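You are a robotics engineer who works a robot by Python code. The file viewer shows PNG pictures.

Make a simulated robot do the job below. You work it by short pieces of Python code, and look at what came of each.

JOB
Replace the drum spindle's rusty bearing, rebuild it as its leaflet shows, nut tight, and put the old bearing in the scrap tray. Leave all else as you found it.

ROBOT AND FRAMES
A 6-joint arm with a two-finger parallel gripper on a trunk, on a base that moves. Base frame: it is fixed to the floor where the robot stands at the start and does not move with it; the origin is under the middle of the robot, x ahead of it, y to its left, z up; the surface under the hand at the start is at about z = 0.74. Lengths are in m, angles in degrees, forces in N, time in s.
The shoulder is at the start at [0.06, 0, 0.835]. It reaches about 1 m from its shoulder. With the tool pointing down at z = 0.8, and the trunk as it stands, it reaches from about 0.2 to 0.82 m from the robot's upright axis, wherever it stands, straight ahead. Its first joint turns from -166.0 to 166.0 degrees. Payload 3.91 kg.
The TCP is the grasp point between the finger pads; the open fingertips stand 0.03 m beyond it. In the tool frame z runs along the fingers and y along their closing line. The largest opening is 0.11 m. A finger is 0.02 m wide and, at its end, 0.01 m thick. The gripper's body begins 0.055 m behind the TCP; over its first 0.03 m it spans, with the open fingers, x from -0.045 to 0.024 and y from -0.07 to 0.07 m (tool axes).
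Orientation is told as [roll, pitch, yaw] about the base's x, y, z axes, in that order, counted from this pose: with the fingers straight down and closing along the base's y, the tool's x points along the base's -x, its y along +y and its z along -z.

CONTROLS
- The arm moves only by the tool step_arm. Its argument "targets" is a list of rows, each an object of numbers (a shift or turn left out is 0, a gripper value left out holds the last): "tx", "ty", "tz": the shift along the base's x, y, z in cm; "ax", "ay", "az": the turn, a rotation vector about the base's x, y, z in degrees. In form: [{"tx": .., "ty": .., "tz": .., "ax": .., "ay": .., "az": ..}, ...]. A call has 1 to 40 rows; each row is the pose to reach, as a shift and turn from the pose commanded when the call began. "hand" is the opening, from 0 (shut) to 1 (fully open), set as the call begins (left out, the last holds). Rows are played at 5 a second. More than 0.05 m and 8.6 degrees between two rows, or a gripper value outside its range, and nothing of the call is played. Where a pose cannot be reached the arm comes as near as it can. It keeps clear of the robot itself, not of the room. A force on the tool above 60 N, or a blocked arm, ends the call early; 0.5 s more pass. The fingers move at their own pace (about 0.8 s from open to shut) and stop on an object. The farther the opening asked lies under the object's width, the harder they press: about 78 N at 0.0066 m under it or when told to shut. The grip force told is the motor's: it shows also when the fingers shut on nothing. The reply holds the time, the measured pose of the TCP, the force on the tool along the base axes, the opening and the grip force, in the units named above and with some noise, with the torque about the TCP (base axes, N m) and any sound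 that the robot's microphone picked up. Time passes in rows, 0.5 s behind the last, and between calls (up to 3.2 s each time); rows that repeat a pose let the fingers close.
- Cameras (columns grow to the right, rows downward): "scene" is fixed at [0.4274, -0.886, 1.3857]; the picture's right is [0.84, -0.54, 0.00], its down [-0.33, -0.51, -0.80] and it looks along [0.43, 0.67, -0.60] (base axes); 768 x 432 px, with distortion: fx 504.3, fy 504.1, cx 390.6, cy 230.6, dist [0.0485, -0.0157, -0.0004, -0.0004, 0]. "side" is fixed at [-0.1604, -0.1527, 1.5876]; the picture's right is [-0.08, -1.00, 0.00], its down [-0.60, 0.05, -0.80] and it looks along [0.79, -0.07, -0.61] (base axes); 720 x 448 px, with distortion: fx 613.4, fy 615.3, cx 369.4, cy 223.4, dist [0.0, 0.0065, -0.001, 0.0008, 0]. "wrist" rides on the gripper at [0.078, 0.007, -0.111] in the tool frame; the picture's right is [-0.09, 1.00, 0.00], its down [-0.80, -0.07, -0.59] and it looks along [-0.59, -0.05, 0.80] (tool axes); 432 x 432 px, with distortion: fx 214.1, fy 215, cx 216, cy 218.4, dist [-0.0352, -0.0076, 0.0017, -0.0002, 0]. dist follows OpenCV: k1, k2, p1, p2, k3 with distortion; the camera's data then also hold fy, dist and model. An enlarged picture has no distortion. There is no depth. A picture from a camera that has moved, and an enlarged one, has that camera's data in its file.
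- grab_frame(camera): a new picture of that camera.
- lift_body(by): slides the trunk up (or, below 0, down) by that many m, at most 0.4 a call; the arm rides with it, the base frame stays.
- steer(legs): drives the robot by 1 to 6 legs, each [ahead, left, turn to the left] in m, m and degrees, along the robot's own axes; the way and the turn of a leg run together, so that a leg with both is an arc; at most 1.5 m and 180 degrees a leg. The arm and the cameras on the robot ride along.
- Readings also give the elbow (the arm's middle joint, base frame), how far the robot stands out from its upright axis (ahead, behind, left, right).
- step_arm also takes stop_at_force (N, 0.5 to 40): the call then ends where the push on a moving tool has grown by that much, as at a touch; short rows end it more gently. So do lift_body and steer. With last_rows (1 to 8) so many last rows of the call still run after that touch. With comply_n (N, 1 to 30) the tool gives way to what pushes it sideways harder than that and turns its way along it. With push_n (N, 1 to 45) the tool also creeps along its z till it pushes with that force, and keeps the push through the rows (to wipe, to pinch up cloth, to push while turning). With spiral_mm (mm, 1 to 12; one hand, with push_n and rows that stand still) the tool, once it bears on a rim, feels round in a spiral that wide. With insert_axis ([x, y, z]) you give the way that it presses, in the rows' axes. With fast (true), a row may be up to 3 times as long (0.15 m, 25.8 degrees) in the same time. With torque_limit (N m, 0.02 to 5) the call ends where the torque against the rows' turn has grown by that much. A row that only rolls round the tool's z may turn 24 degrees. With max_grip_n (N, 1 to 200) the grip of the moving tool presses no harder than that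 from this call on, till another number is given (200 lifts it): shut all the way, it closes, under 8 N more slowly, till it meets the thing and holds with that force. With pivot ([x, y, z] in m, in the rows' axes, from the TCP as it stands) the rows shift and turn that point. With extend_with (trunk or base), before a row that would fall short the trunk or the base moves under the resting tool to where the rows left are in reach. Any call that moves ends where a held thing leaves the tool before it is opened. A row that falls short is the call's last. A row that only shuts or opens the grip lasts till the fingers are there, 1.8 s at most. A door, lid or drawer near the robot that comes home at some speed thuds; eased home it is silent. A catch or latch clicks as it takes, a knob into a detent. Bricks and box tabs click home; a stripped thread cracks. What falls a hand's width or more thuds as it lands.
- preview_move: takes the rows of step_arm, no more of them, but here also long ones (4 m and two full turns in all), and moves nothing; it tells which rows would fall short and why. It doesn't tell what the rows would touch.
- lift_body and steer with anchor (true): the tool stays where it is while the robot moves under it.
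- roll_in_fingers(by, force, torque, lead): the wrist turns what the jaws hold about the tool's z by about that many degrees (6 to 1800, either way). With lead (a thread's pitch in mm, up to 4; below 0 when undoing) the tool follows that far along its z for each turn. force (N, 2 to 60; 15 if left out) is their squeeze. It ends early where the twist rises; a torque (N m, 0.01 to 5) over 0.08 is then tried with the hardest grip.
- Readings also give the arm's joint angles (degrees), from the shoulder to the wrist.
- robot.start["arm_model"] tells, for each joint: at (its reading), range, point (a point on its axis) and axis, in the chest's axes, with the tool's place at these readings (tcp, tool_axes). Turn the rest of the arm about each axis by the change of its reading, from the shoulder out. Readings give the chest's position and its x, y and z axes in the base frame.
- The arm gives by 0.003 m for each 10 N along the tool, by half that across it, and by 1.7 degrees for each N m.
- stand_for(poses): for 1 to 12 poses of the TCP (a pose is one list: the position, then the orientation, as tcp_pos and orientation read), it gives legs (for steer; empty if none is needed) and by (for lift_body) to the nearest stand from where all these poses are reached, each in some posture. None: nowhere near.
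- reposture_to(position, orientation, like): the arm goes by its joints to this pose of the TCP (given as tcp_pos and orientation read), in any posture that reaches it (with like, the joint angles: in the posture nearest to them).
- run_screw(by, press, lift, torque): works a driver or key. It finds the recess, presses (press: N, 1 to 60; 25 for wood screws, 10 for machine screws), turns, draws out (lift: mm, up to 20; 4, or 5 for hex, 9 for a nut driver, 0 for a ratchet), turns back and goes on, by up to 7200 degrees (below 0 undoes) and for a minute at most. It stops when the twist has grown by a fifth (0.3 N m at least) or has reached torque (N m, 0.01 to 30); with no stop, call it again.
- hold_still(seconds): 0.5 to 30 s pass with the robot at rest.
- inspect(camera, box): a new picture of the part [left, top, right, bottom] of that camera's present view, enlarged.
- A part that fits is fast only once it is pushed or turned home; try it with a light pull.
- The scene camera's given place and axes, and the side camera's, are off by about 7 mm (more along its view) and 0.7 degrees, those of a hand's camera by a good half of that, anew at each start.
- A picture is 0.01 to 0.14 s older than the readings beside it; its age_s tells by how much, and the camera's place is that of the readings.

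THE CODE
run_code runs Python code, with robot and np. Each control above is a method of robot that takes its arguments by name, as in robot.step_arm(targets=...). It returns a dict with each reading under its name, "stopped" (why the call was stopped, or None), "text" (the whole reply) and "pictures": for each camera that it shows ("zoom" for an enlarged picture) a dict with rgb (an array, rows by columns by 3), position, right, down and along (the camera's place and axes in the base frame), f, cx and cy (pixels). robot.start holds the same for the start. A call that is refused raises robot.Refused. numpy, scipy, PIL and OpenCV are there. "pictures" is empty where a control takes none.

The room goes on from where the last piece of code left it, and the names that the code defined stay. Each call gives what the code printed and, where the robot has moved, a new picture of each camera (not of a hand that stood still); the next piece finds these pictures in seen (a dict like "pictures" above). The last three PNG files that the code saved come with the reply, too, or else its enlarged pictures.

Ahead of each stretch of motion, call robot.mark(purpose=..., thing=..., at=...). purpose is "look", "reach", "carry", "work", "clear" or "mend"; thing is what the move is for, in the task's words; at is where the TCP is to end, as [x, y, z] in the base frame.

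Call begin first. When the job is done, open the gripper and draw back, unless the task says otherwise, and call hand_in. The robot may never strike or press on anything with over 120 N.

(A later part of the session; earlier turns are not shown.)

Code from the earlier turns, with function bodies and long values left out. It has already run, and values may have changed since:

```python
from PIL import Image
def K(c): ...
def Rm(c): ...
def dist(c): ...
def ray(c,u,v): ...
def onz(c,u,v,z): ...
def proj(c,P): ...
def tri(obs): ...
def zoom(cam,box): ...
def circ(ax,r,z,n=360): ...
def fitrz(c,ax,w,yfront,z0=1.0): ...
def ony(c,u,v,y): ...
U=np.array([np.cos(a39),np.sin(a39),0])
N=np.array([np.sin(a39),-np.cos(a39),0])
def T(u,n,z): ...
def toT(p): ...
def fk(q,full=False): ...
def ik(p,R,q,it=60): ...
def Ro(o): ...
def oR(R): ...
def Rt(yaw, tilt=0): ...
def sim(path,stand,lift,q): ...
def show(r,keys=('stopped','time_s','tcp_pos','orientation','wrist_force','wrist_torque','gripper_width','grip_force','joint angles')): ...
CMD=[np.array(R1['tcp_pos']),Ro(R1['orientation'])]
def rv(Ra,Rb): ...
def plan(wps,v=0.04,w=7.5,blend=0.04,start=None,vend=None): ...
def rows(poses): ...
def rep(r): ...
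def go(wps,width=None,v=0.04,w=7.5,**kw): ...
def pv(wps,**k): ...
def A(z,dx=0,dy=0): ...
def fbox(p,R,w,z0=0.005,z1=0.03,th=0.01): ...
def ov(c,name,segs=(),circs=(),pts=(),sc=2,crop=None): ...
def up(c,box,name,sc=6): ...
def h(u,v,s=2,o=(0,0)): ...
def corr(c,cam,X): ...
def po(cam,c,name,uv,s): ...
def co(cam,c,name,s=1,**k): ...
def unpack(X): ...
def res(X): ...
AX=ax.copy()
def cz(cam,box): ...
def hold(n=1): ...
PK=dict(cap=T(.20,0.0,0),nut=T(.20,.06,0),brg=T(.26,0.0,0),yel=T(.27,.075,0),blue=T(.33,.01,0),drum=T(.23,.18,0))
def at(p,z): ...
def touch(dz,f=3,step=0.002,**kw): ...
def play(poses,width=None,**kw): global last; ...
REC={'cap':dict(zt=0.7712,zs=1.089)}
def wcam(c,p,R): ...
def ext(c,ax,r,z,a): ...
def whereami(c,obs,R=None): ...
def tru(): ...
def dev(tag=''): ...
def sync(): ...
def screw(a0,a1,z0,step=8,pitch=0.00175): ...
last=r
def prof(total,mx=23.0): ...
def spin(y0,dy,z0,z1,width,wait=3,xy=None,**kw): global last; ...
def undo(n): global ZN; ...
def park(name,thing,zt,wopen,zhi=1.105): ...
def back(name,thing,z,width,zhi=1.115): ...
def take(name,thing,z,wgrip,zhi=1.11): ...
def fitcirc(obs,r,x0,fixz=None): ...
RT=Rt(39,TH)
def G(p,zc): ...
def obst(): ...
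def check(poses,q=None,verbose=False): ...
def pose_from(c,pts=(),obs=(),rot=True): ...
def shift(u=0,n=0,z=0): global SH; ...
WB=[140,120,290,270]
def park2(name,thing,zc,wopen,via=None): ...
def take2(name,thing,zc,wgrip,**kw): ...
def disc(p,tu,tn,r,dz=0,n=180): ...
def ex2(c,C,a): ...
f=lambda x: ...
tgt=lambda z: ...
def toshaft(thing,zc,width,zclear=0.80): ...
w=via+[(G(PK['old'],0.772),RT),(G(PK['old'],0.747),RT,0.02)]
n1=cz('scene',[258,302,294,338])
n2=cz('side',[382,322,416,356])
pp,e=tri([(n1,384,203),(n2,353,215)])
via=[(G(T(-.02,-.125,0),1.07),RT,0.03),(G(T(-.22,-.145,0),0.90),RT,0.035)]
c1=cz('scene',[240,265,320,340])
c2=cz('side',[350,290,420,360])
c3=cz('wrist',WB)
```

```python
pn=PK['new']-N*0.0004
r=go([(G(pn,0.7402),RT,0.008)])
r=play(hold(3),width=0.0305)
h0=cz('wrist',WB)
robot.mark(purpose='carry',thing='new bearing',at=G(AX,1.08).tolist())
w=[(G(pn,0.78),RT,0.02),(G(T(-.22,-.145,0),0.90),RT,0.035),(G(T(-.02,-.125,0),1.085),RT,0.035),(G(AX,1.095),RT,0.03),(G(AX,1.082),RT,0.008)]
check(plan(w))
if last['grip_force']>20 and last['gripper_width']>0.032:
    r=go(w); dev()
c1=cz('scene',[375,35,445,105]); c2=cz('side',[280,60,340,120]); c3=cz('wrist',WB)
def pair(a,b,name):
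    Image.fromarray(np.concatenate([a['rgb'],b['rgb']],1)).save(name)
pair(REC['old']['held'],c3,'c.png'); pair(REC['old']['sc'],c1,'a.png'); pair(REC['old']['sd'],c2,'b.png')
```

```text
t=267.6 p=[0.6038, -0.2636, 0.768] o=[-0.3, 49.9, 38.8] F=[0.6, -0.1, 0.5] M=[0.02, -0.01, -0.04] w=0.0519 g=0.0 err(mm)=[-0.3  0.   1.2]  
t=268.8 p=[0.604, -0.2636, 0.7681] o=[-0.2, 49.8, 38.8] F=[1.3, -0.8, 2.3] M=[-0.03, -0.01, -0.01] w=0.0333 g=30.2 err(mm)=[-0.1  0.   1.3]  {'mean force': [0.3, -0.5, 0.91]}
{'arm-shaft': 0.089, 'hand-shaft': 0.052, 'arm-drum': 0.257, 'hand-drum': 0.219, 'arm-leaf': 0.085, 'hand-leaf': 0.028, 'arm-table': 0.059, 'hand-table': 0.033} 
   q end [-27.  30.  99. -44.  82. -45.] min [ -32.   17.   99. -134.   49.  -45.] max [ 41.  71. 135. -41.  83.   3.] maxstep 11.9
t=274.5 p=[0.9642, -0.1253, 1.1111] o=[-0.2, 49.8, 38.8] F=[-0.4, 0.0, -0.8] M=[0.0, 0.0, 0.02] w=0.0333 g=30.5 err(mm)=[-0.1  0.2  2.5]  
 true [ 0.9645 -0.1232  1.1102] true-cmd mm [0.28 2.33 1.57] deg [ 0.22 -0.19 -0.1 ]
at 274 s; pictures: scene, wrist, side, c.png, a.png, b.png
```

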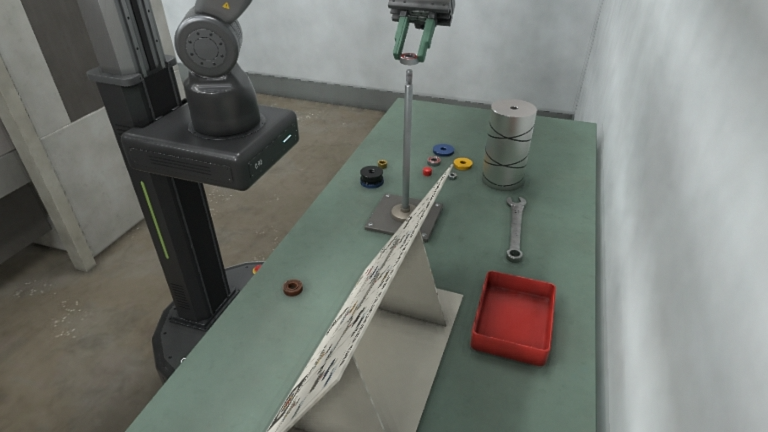

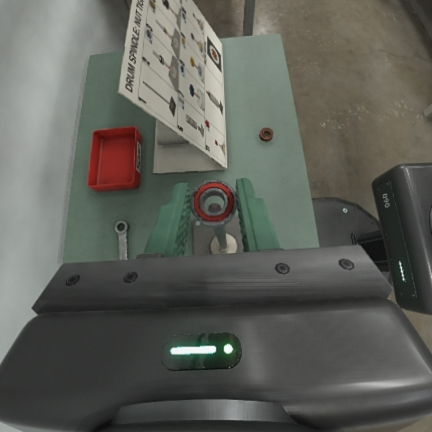

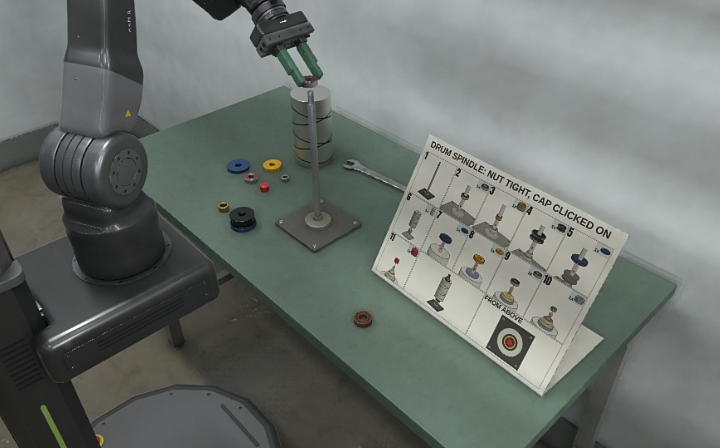

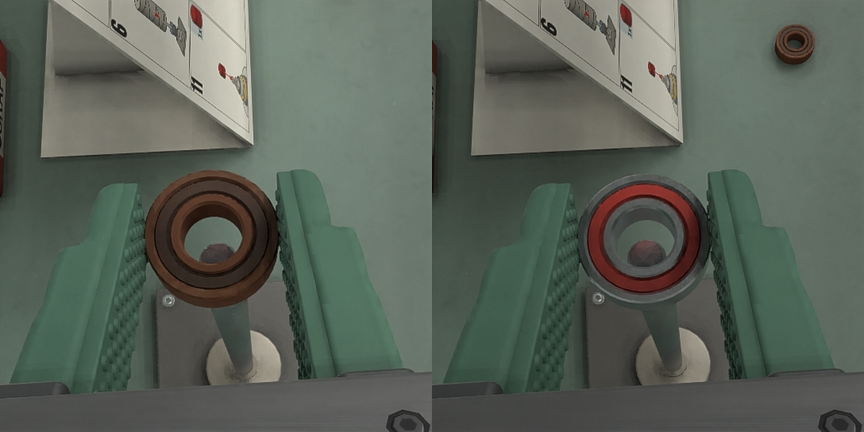

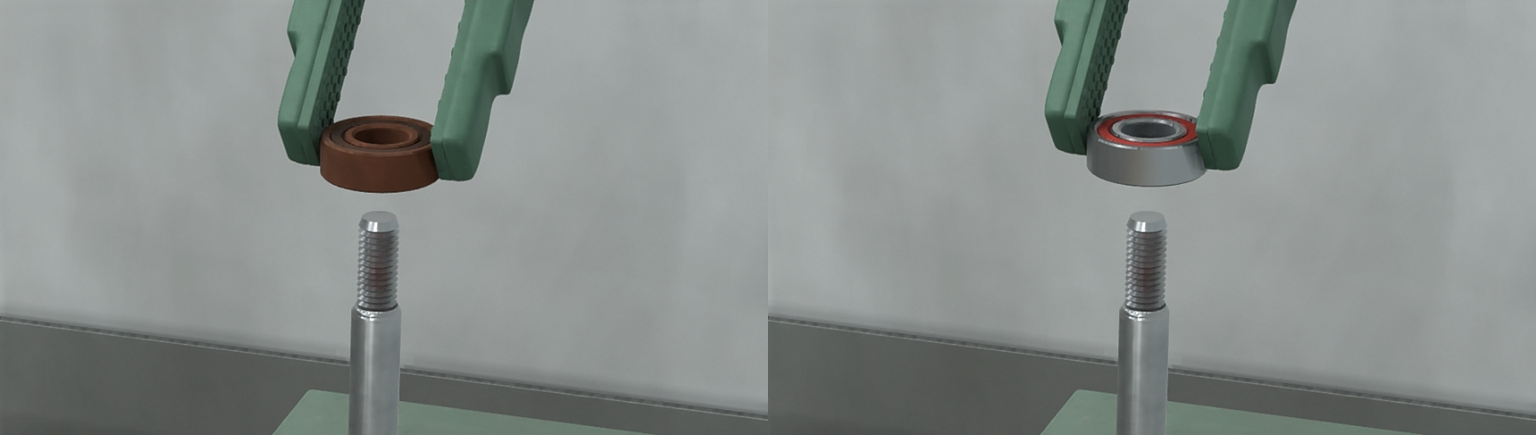

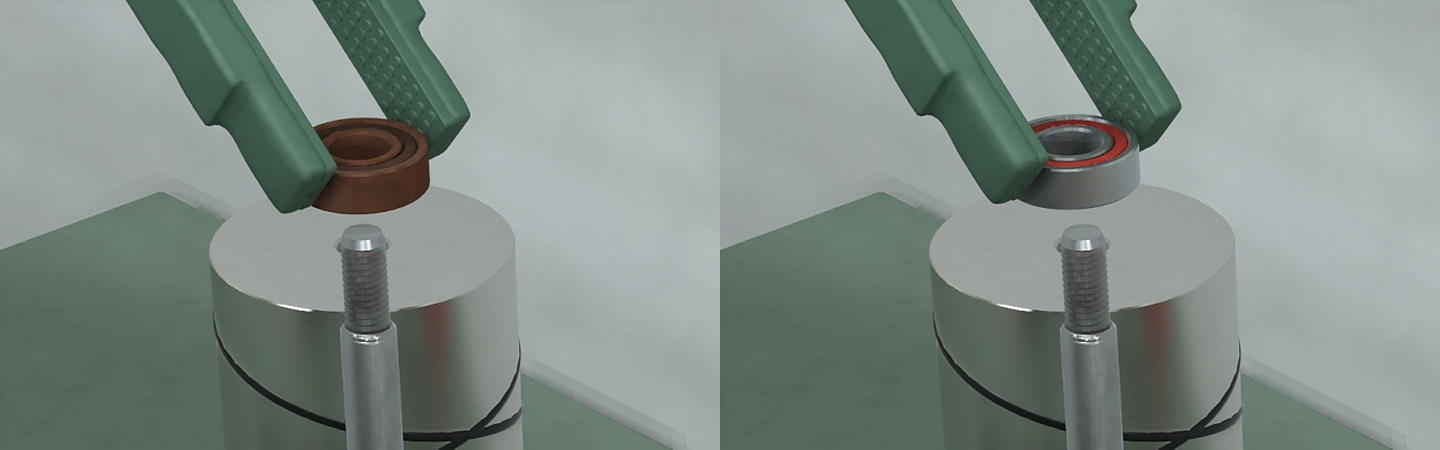

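```python
def off(c1,c2,a,b,tag=''):
    p,e=tri([(c1,*a),(c2,*b)]); print(tag,'z',round(p[2],4),'xy off mm',np.round((p[:2]-AX)*1000,2),'u,n',np.round(toT(p)[:2]*1000,2),'miss',round(e[0]*1000,2)); return p
off(c1,c2,(378.5,217),(362.5,232),'shaft tip')
off(REC['old']['sc'],REC['old']['sd'],(381,135),(360,147),'old')
pb=off(c1,c2,(380,130),(350,142),'new')
d1=cz('scene',[395,48,425,78]); d2=cz('side',[297,72,323,98])
ov(d1,'a.png',circs=[circ(pb,.0175,pb[2]),circ(pb,.0175,pb[2]-.011),circ(AX,.005,1.0685)],sc=1); ov(d2,'b.png',circs=[circ(pb,.0175,pb[2]),circ(pb,.0175,pb[2]-.011),circ(AX,.005,1.0685)],sc=1)
```

```text
shaft tip z 1.0687 xy off mm [-0.42 -0.06] u,n [-0.36 -0.22] miss 0.21
old z 1.0924 xy off mm [-0.86 -0.7 ] u,n [-1.11  0.  ] miss 0.11
new z 1.0931 xy off mm [0.55 1.77] u,n [ 1.54 -1.04] miss 0.27
at 274 s; pictures: a.png, b.png
```

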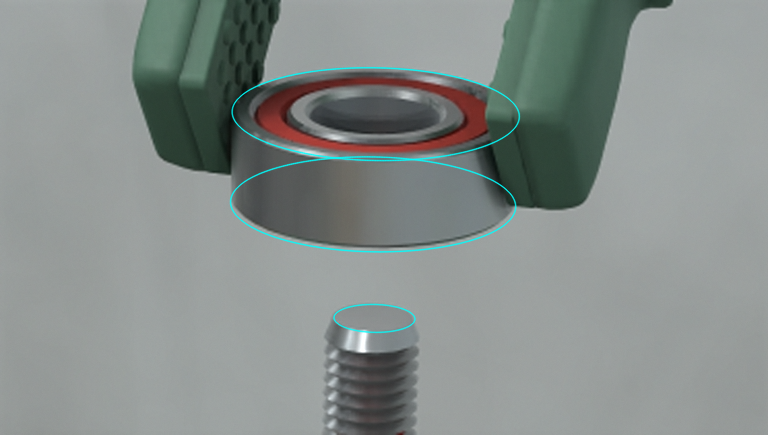

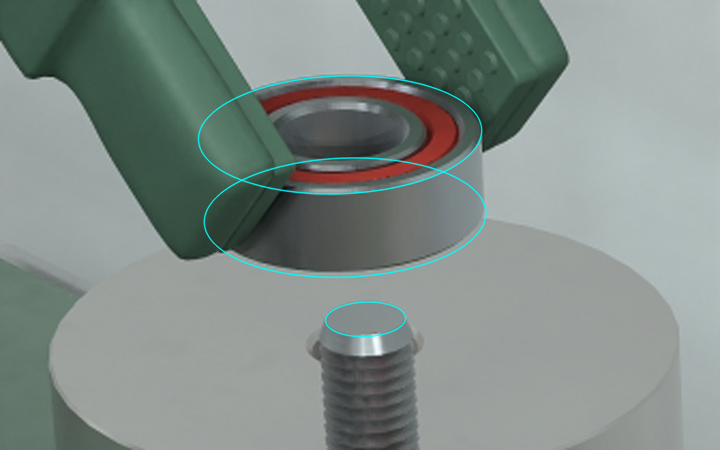

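```python
AXg=np.r_[AX,0]-U*0.0019+N*0.0008
r=go([(G(AXg,1.075),RT,0.004),(G(AXg,1.048),RT,0.005)],stop_at_force=5)
d1=cz('scene',[393,60,425,92]); d2=cz('side',[297,84,325,112]); c3=cz('wrist',[180,170,250,240])
cs=[circ(AX,.0175,1.059),circ(AX,.0175,1.048)]
ov(d1,'a.png',circs=cs,sc=1); ov(d2,'b.png',circs=cs,sc=1); ov(c3,'c.png',sc=1)
```

```text
t=276.8 p=[0.9621, -0.1271, 1.0758] o=[-0.3, 49.8, 38.8] F=[0.1, 0.7, -0.3] M=[0.01, -0.01, -0.01] w=0.0333 g=30.2 err(mm)=[-1.2  0.2  1.2]
at 277 s; pictures: scene, wrist, side, a.png, b.png, c.png
```

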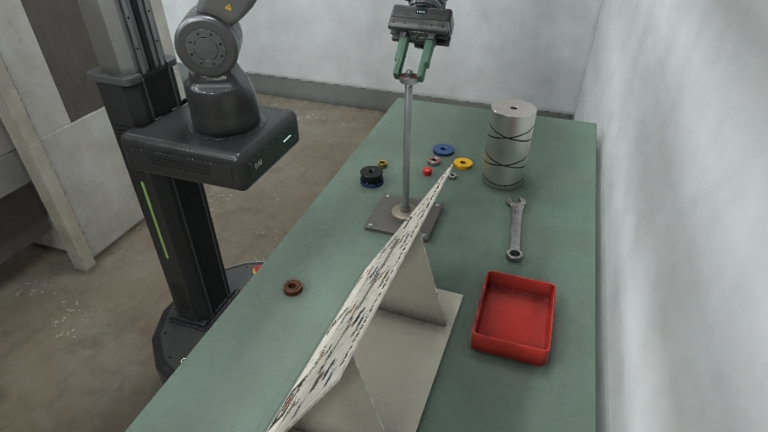

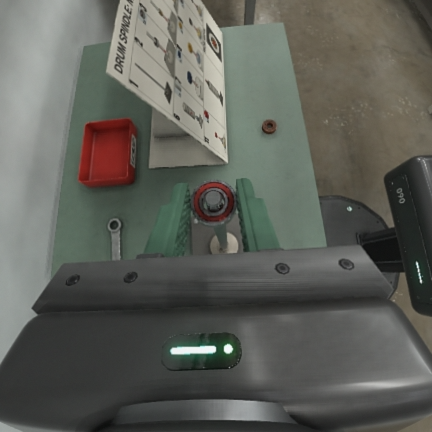

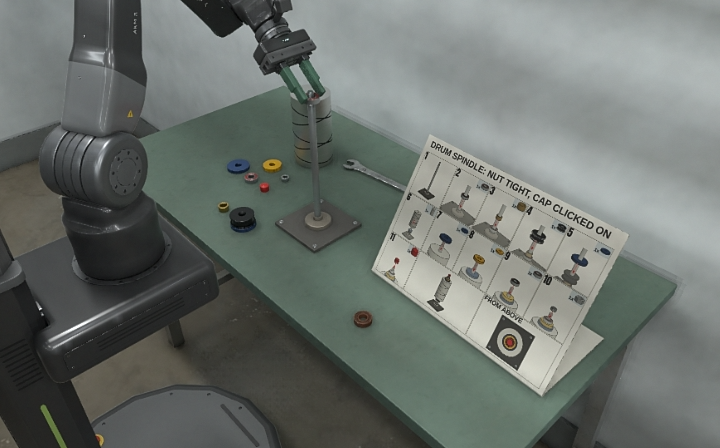

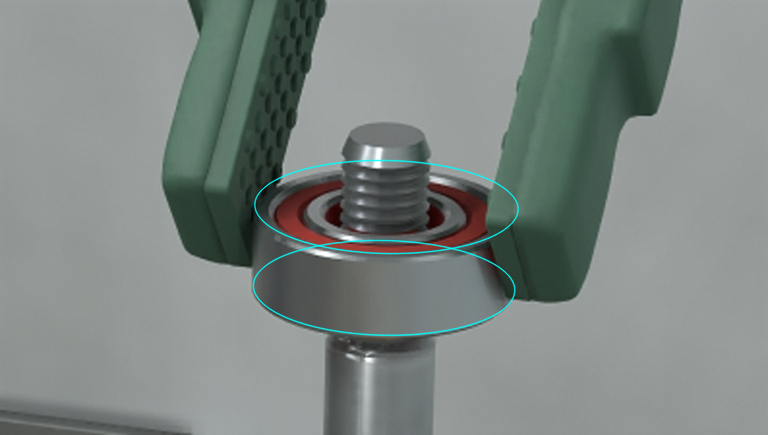

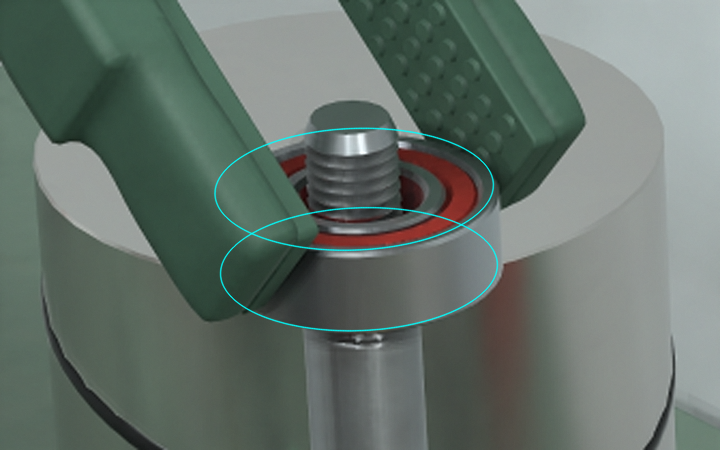

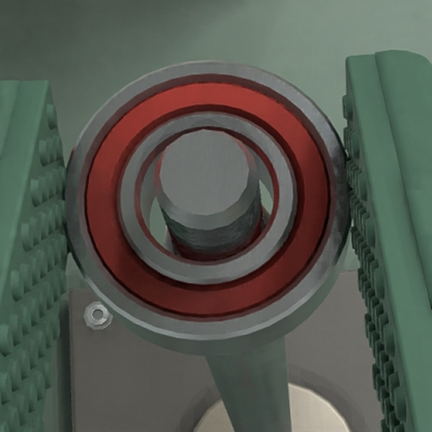

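```python
AXg=AXg+np.array([0.0005,0.0007,0])
r=go([(G(AXg,1.046),RT,0.002),(G(AXg,1.025),RT,0.003)],stop_at_force=6)
if not r['stopped'] and np.abs(r['wrist_force']).max()<4:
    r=go([(G(AXg,0.93),RT,0.018)])
d1=cz('wrist',[180,170,250,240])
```

```text
t=279.2 p=[0.9636, -0.1259, 1.0508] o=[-0.2, 49.8, 38.8] F=[-0.1, -0.4, -1.3] M=[-0.01, 0.0, 0.03] w=0.0333 g=30.8 err(mm)=[-0.2  0.7 -0.8]  
t=281.1 p=[0.9636, -0.1265, 0.9574] o=[0.1, 49.9, 39.0] F=[-2.6, 1.6, -0.5] M=[-0.01, 0.07, -0.05] w=0.0333 g=29.9 err(mm)=[-0.2  0.1  0.8]
at 281 s; pictures: scene, wrist, side, 317_zoom.png
```

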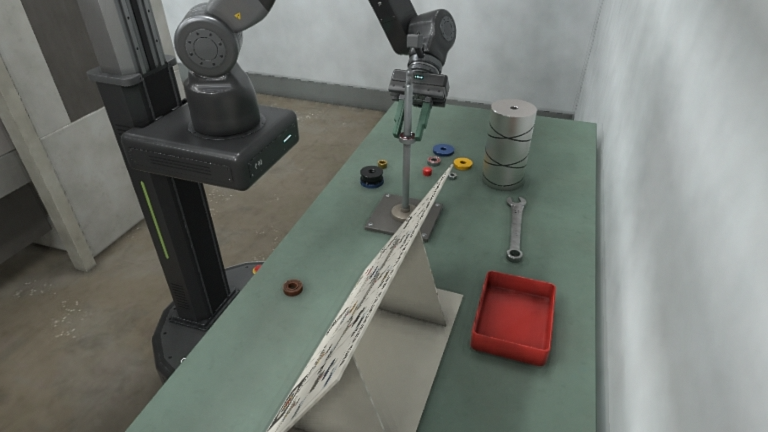

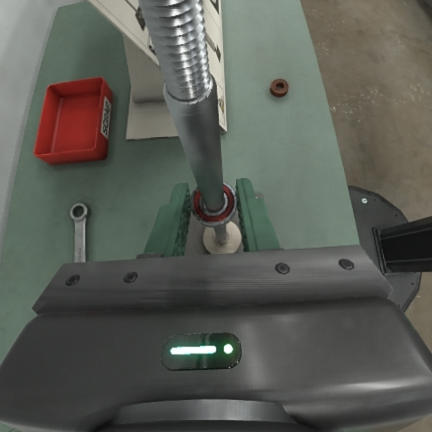

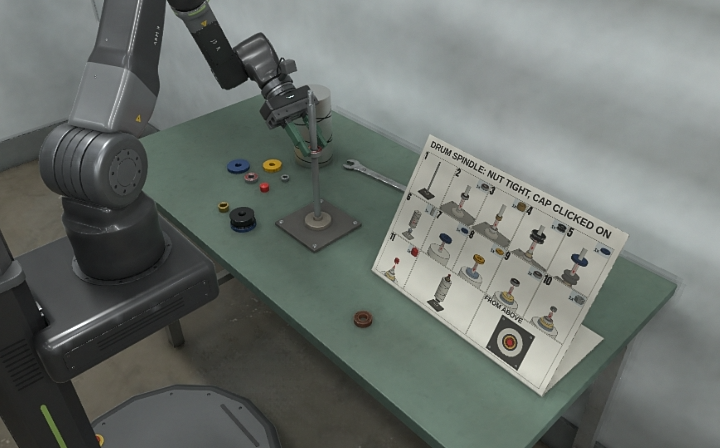

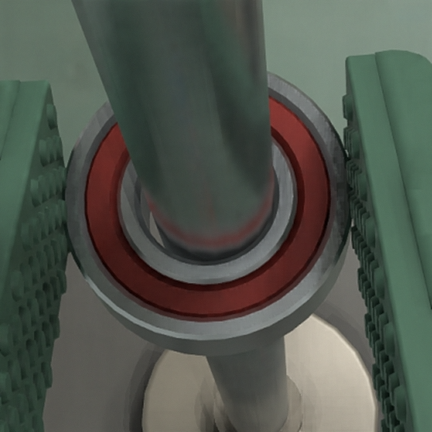

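```python
AXg=AXg+np.array([-0.0006,0.0004,0])
robot.mark(purpose='carry',thing='new bearing',at=G(AXg,0.7695).tolist())
r=go([(G(AXg,0.92),RT,0.01),(G(AXg,0.79),RT,0.02),(G(AXg,0.776),RT,0.01)])
r=touch(-0.012,f=6); print('zc',CMD[0][2]-0.0266)
e1=cz('scene',[385,185,425,222]); e2=cz('side',[300,195,338,230])
cs=[circ(AX,.0175,.7805),circ(AX,.0175,.7695)]
ov(e1,'a.png',circs=cs,sc=1); ov(e2,'b.png',circs=cs,sc=1)
```

```text
t=283.7 p=[0.9621, -0.1259, 0.802] o=[-0.1, 49.8, 39.0] F=[0.6, -1.2, -1.4] M=[0.0, 0.0, -0.01] w=0.0333 g=30.4 err(mm)=[-1.1  0.3 -0.6]  
t=285.2 p=[0.9638, -0.1243, 0.7986] o=[-0.1, 49.8, 38.9] F=[0.9, 0.2, -0.7] M=[-0.02, 0.01, -0.03] w=0.0333 g=30.3 err(mm)=[0.6 1.9 0. ] STOP:stopped in row 5: the force on the tool changed by as much as was asked; the commanded pose now lies on the row's line, as far along as the tool got 
zc 0.7719999999999999
at 285 s; pictures: scene, wrist, side, a.png, b.png
```

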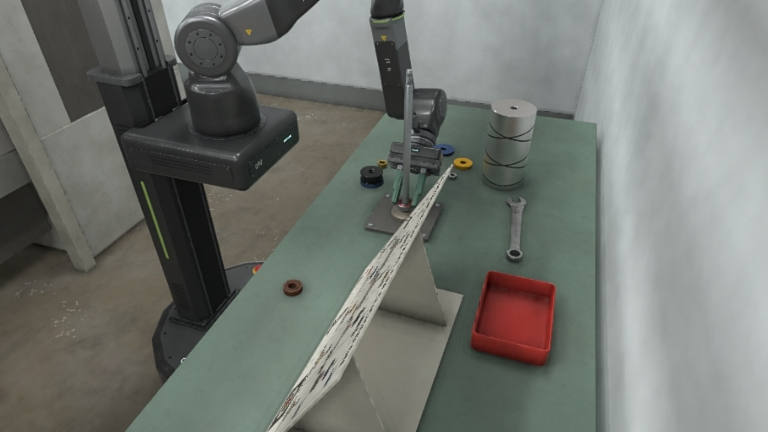

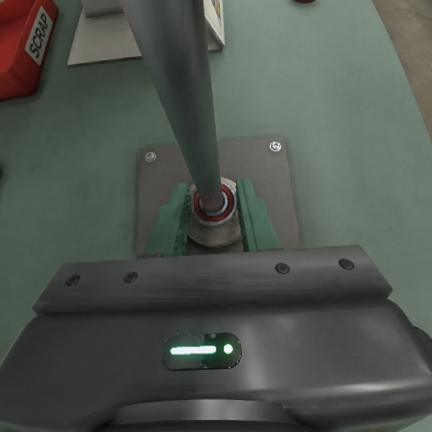

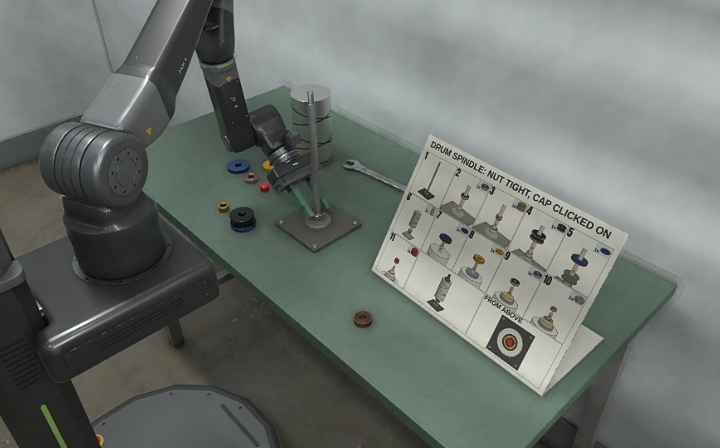

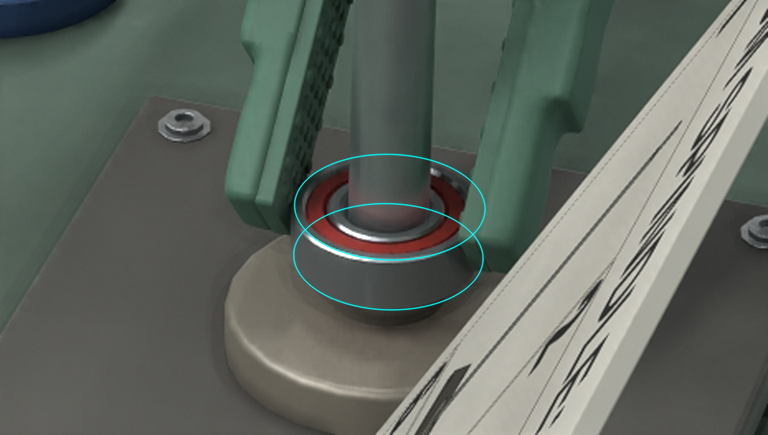

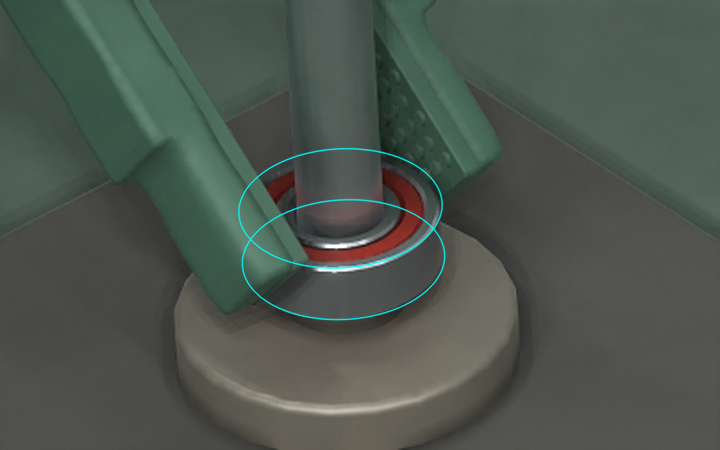

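```python
robot.mark(purpose='clear',thing='new bearing',at=CMD[0].tolist())
r=play(hold(1),width=0.05)
def leave_to(p,zc,thing,zh=0.81):
    robot.mark(purpose='reach',thing=thing,at=G(p,zc).tolist())
    z0=CMD[0][2]-0.0266
    w=[(G(T(0.05,0,0),max(z0+0.025,zh-0.01)),RT,0.025),(G(T(0.09,-0.01,0),max(z0+0.025,zh)),RT),(G(p,zh),RT),(G(p,zc+0.018),RT,0.02)]
    check(plan(w)); return go(w)
leave_to(PK['spa'],0.7412,'brass spacer'); dev()
c1=cz('scene',[352,130,412,190]); c2=cz('side',[195,175,260,235]); c3=cz('wrist',WB)
cs=[circ(PK['spa'],.012,.7405+.014),circ(PK['blue2'],.028,.7405+.030)]
ov(c1,'a.png',fbox(CMD[0],CMD[1],.05+.0016),cs,sc=1);ov(c2,'b.png',fbox(CMD[0],CMD[1],.05+.0016),cs,sc=1); ov(wcam(c3,*CMD),'c.png',fbox(CMD[0],CMD[1],.05+.0016),cs)
```

```text
t=285.8 p=[0.9627, -0.1251, 0.7974] o=[0.0, 49.8, 39.0] F=[0.2, 0.8, 0.2] M=[0.01, -0.03, 0.02] w=0.0503 g=0.1 err(mm)=[-0.5  1.1 -1.2]  {'mean force': [0.63, 0.17, 0.03]}
{'arm-shaft': 0.063, 'hand-shaft': 0.044, 'arm-drum': 0.084, 'hand-drum': 0.061, 'arm-leaf': 0.262, 'hand-leaf': 0.243, 'arm-table': 0.072, 'hand-table': 0.046} 
   q end [-57.  70.  95. -28.  63.  -9.] min [-57.  63.  95. -57.  55. -17.] max [-26.  70. 102. -27.  66.  -9.] maxstep 5.0
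t=288.5 p=[1.0445, 0.0965, 0.7876] o=[0.0, 50.1, 39.0] F=[0.3, -0.4, -0.4] M=[0.03, 0.04, -0.03] w=0.0503 g=0.0 err(mm)=[0.3 2.9 1.8]  
 true [1.0444 0.0957 0.7855] true-cmd mm [ 0.24  2.12 -0.33] deg [ 0.1  -0.07 -0.05]
at 289 s; pictures: scene, wrist, side, a.png, b.png, c.png
```

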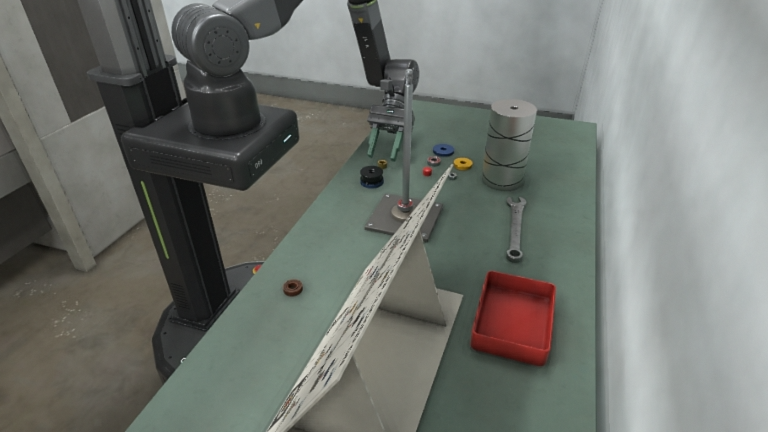

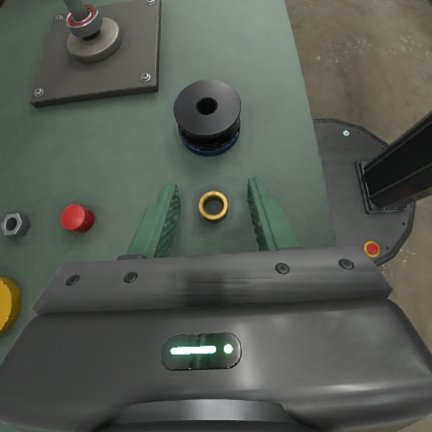

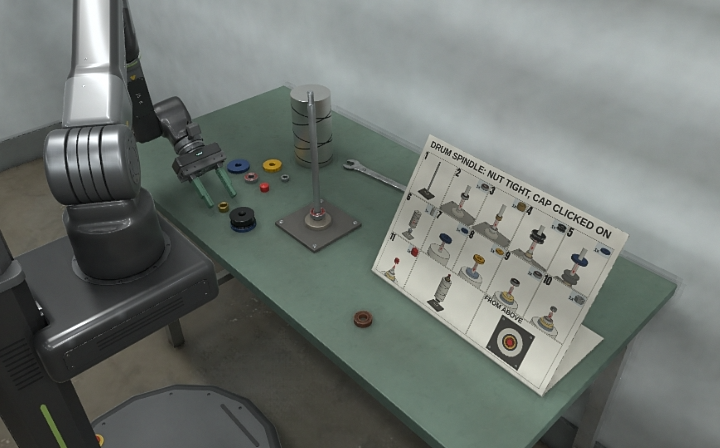

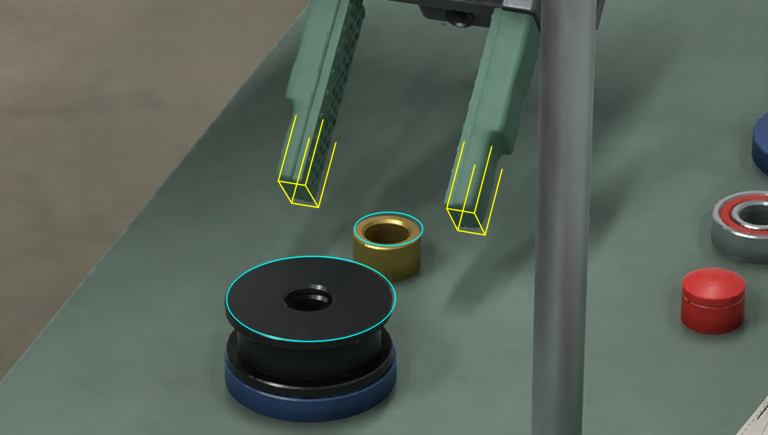

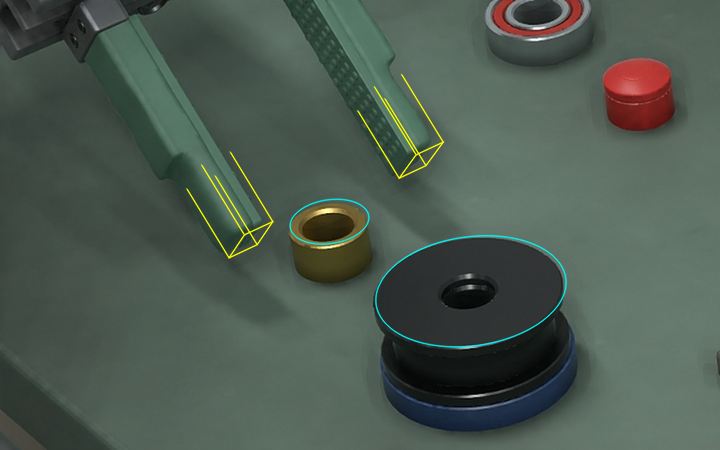

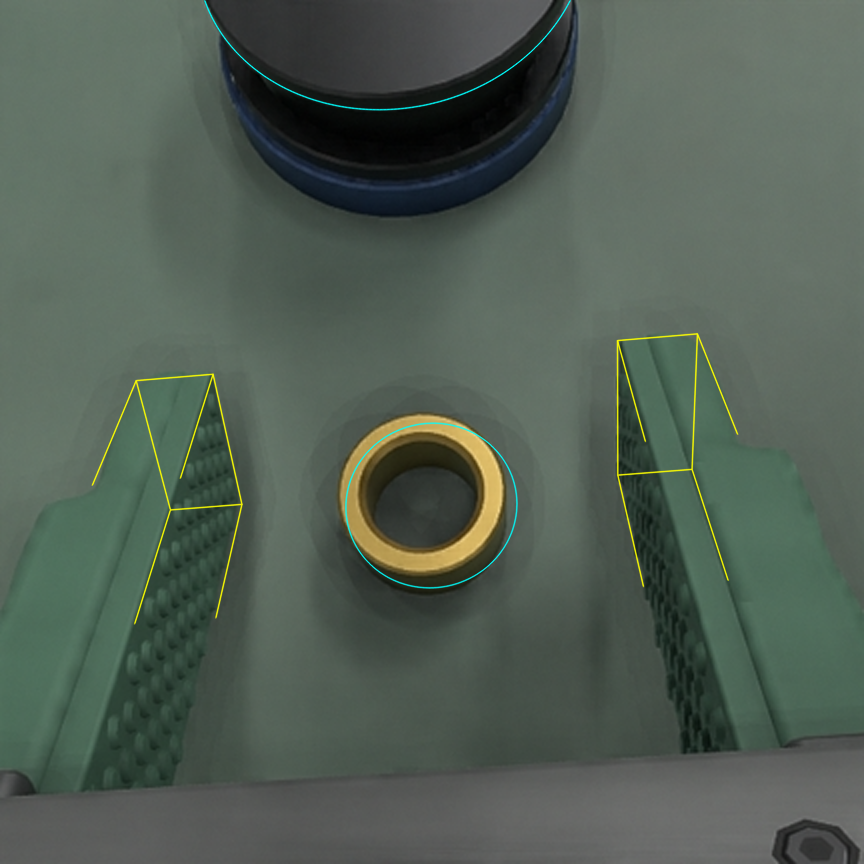

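```python
shift(1.3,-1.2,0)
def fetch2(name,thing,p,zc,wgrip,wmin):
    r=go([(G(p,zc),RT,0.008)])
    r=play(hold(3),width=wgrip)
    if not(r['grip_force']>15 and r['gripper_width']>wmin and np.abs(r['wrist_force']).max()<8): print('grip?'); return None
    robot.mark(purpose='carry',thing=thing,at=G(AX,1.08).tolist())
    d=(np.array(p[:2])-AX)/np.linalg.norm(p[:2]-AX)
    w=[(G(p,zc+0.04),RT,0.02),(G(p,0.90),RT),(G(AX+d*0.075,1.095),RT),(G(AX,1.097),RT,0.025),(G(AX,1.082),RT,0.008)]
    check(plan(w)); r=go(w); dev()
    return cz('scene',[392,46,428,82]),cz('side',[295,70,325,100]),cz('wrist',WB)
d1,d2,c3=fetch2('spa','brass spacer',PK['spa']-U*0.0004,0.7412,0.0195,0.021)
```

```text
t=289.6 p=[1.0445, 0.0916, 0.7676] o=[0.0, 49.9, 39.0] F=[0.2, -0.8, -0.7] M=[0.01, 0.0, 0.0] w=0.0503 g=0.0 err(mm)=[ 0.6 -1.7 -0.2]  
t=291.1 p=[1.0445, 0.0921, 0.768] o=[0.0, 50.0, 39.0] F=[1.2, 0.1, 2.3] M=[-0.07, -0.02, 0.01] w=0.0227 g=37.7 err(mm)=[ 0.6 -1.2  0.2]  {'mean force': [0.08, 0.08, 0.74]}
{'arm-shaft': 0.109, 'hand-shaft': 0.095, 'arm-drum': 0.21, 'hand-drum': 0.157, 'arm-leaf': 0.329, 'hand-leaf': 0.293, 'arm-table': 0.06, 'hand-table': 0.034} 
   q end [-27.  30.  99. -44.  82. -45.] min [-57.  28.  94. -44.  63. -46.] max [-27.  71. 102. -26.  88.  -9.] maxstep 5.2
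t=295.2 p=[0.9626, -0.1268, 1.1094] o=[0.1, 50.0, 39.0] F=[0.5, 0.3, -0.1] M=[0.03, 0.03, 0.0] w=0.0227 g=37.8 err(mm)=[-1.7 -1.3  0.8]  
 true [ 0.9625 -0.1266  1.1079] true-cmd mm [-1.73 -1.09 -0.68] deg [ 0.14  0.1  -0.01]
at 295 s; pictures: scene, wrist, side, 335_zoom.png, 336_zoom.png, 337_zoom.png
```

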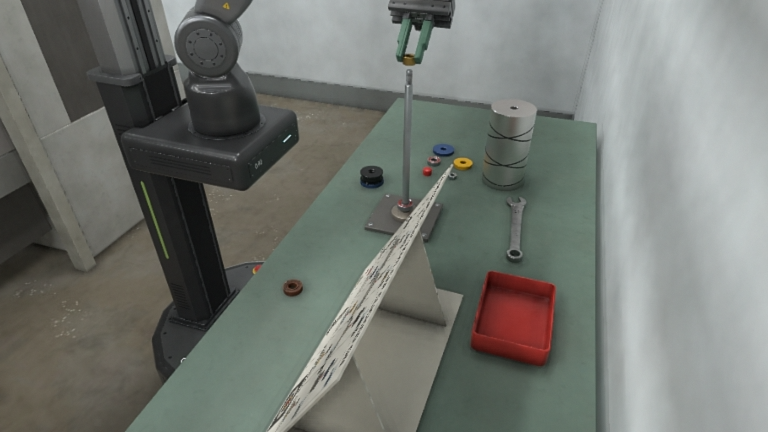

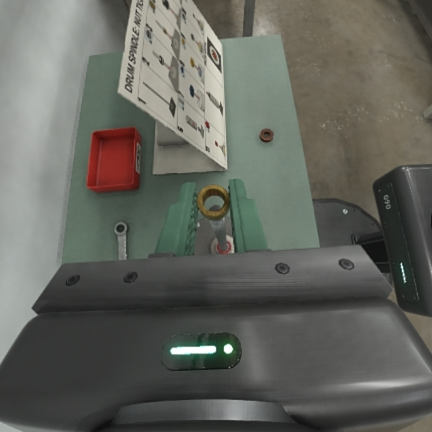

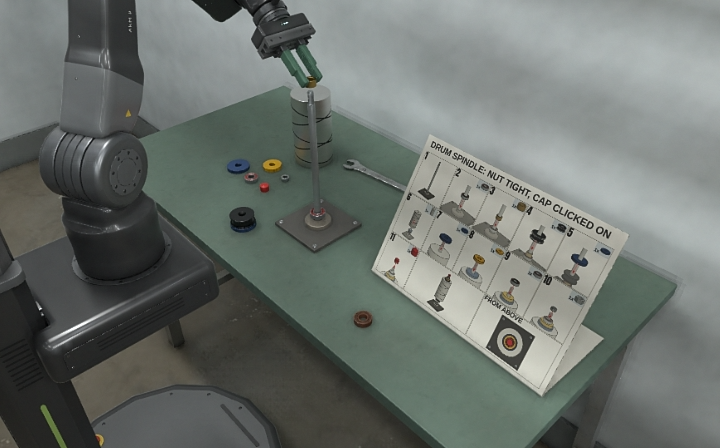

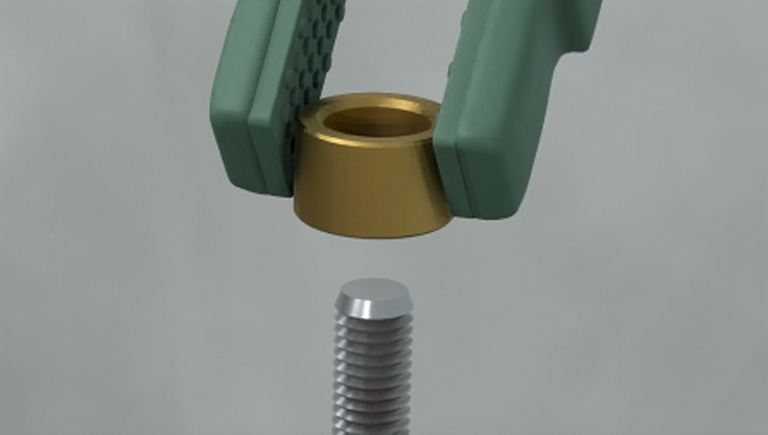

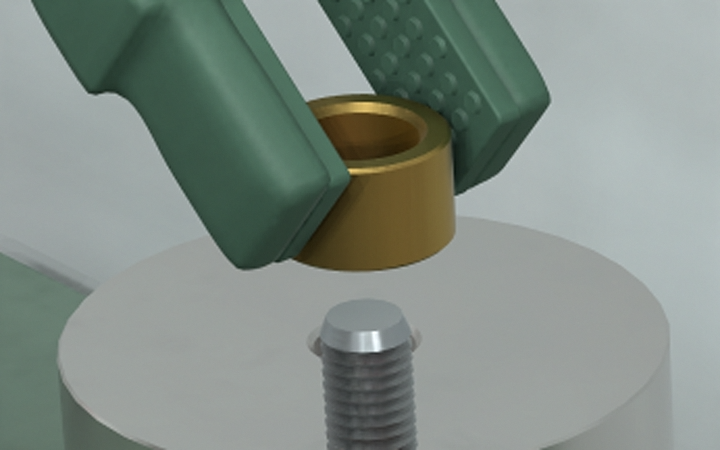

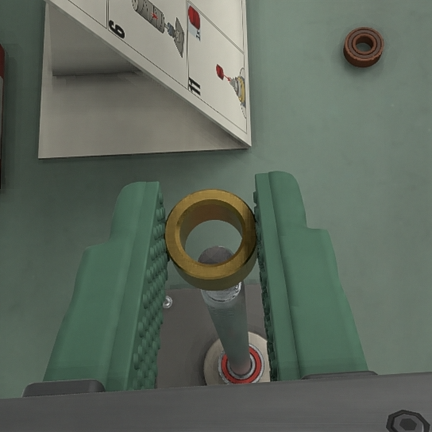

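```python
tip=off(d1,d2,(373.5,290),(364,315),'tip')
x,e=fitcirc([(d1,dict(L=293,B=239)),(d2,dict(R=455,B=271))],.012,A(1.081)); print(x,e,(x[:2]-AX)*1000)
pb=off(d1,d2,(378,121),(361,136),'spacer top')
TIP=AX+np.array([-0.0002,0.0])
def thread2(thing,c,zseat,go_on=True):
    global AXg
    AXg=np.r_[AX-(c[:2]-TIP),0]; print('corr mm',(AXg[:2]-AX)*1000)
    robot.mark(purpose='carry',thing=thing,at=G(AXg,zseat).tolist())
    r=go([(G(AXg,1.075),RT,0.004),(G(AXg,1.048),RT,0.005),(G(AXg,1.022),RT,0.004)],stop_at_force=6)
    if r['stopped'] or np.abs(r['wrist_force']).max()>4: return False
    F=np.array(r['wrist_force']); AXg[:2]+=np.where(np.abs(F[:2])>1.3,F[:2]*0.0002,0)
    r=go([(G(AXg,zseat+0.02),RT,0.02),(G(AXg,zseat+0.006),RT,0.01)])
    if r['stopped'] or np.abs(r['wrist_force']).max()>6: return False
    r=touch(-0.012,f=5); print('zc',CMD[0][2]-0.0266); return bool(r['stopped'])
ok=thread2('brass spacer',(x+pb)/2,0.7815)
e1=cz('scene',[385,185,425,222]); e2=cz('side',[300,195,338,230])
cs=[circ(AX,.012,.7945),circ(AX,.012,.7805)]
ov(e1,'a.png',circs=cs,sc=1); ov(e2,'b.png',circs=cs,sc=1)
```

```text
tip z 1.0686 xy off mm [-0.3  0.1] u,n [-0.17 -0.26] miss 0.22
[ 0.9513 -0.1357  1.0805] [ 0.5 -1.5  0.2  1.4] [-0.7135 -0.189 ]
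spacer top z 1.0938 xy off mm [-1.12 -0.87] u,n [-1.42 -0.03] miss 0.02
corr mm [0.7173 0.5303]
t=298.7 p=[0.9634, -0.1266, 1.0493] o=[0.1, 50.0, 39.2] F=[-0.1, 0.3, -0.1] M=[0.0, 0.02, 0.01] w=0.0227 g=37.8 err(mm)=[-1.6 -1.6  0.7]  
t=302.0 p=[0.9633, -0.1271, 0.8141] o=[0.1, 50.0, 39.2] F=[-1.4, -0.3, 0.1] M=[0.06, 0.02, -0.02] w=0.0227 g=37.7 err(mm)=[-1.7 -2.1  0. ]  
t=303.5 p=[0.9632, -0.1263, 0.8092] o=[0.1, 50.0, 39.2] F=[0.2, 0.8, -0.9] M=[-0.01, 0.03, 0.0] w=0.0227 g=37.5 err(mm)=[-1.8 -1.3  0. ] STOP:stopped in row 5: the force on the tool changed by as much as was asked; the commanded pose now lies on the row's line, as far along as the tool got 
zc 0.7826000000000001
at 304 s; pictures: scene, wrist, side, a.png, b.png
```

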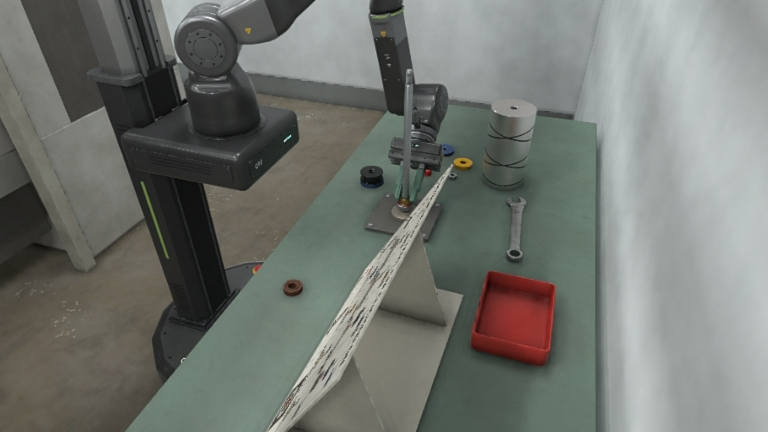

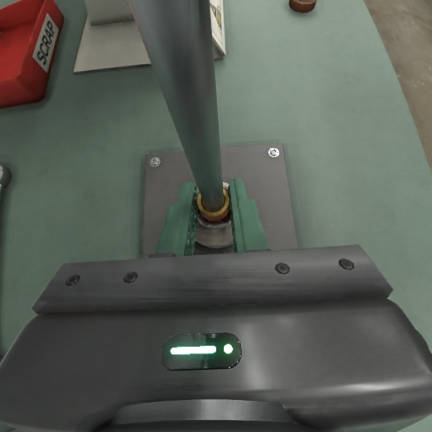

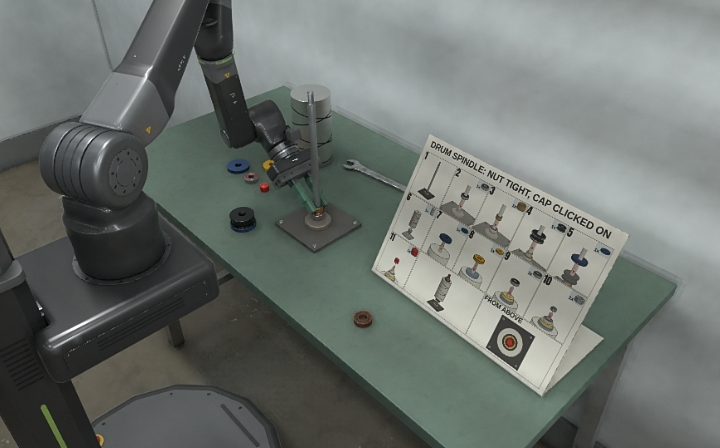

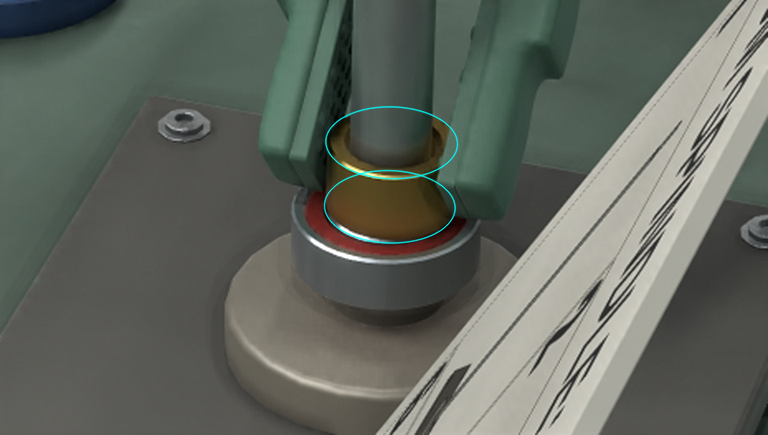

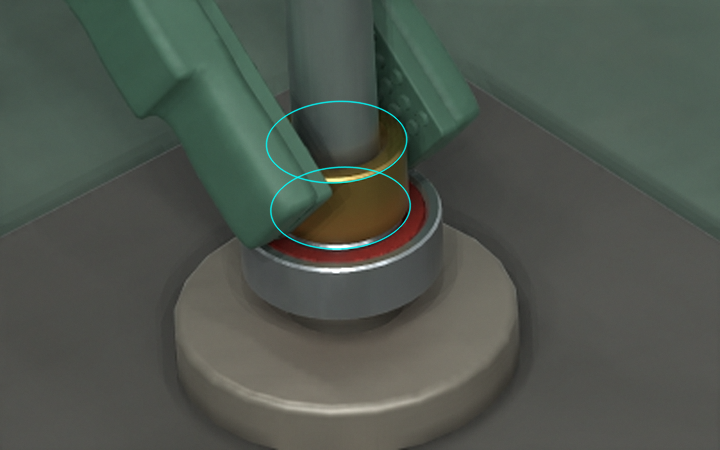

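```python
robot.mark(purpose='clear',thing='brass spacer',at=CMD[0].tolist())
r=play(hold(1),width=0.074)
CMD[0][:2]+=np.array([-0.0008,-0.001])
leave_to(PK['blue2'],0.757,'pulley'); dev()
c1=cz('scene',[345,140,405,200]); c2=cz('side',[210,180,275,240]); c3=cz('wrist',WB)
cs=[circ(PK['blue2'],.028,.7405+.030)]
ov(c1,'a.png',fbox(CMD[0],CMD[1],.074+.0016),cs,sc=1);ov(c2,'b.png',fbox(CMD[0],CMD[1],.074+.0016),cs,sc=1); ov(wcam(c3,*CMD),'c.png',fbox(CMD[0],CMD[1],.074+.0016),cs)
```

```text
t=304.6 p=[0.9636, -0.1264, 0.8089] o=[-0.5, 49.9, 38.8] F=[-0.1, -0.3, 0.7] M=[-0.02, 0.03, -0.02] w=0.0742 g=0.0 err(mm)=[-1.4 -1.4 -0.3]  {'mean force': [-0.31, 0.2, 0.17]}
{'arm-shaft': 0.064, 'hand-shaft': 0.045, 'arm-drum': 0.085, 'hand-drum': 0.063, 'arm-leaf': 0.264, 'hand-leaf': 0.244, 'arm-table': 0.088, 'hand-table': 0.061} 
   q end [-50.  66. 107. -37.  55.  -5.] min [-50.  62.  98. -56.  55. -17.] max [-26.  66. 108. -36.  62.  -5.] maxstep 4.3
t=307.0 p=[0.9804, 0.0434, 0.8021] o=[-0.5, 49.9, 38.8] F=[0.2, -1.3, -0.3] M=[0.02, -0.01, 0.01] w=0.0742 g=0.0 err(mm)=[-1.6  0.2  0.5]  
 true [0.9815 0.0429 0.801 ] true-cmd mm [-0.53 -0.39 -0.62] deg [-0.17 -0.13  0.02]
at 307 s; pictures: scene, wrist, side, a.png, b.png, c.png
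```

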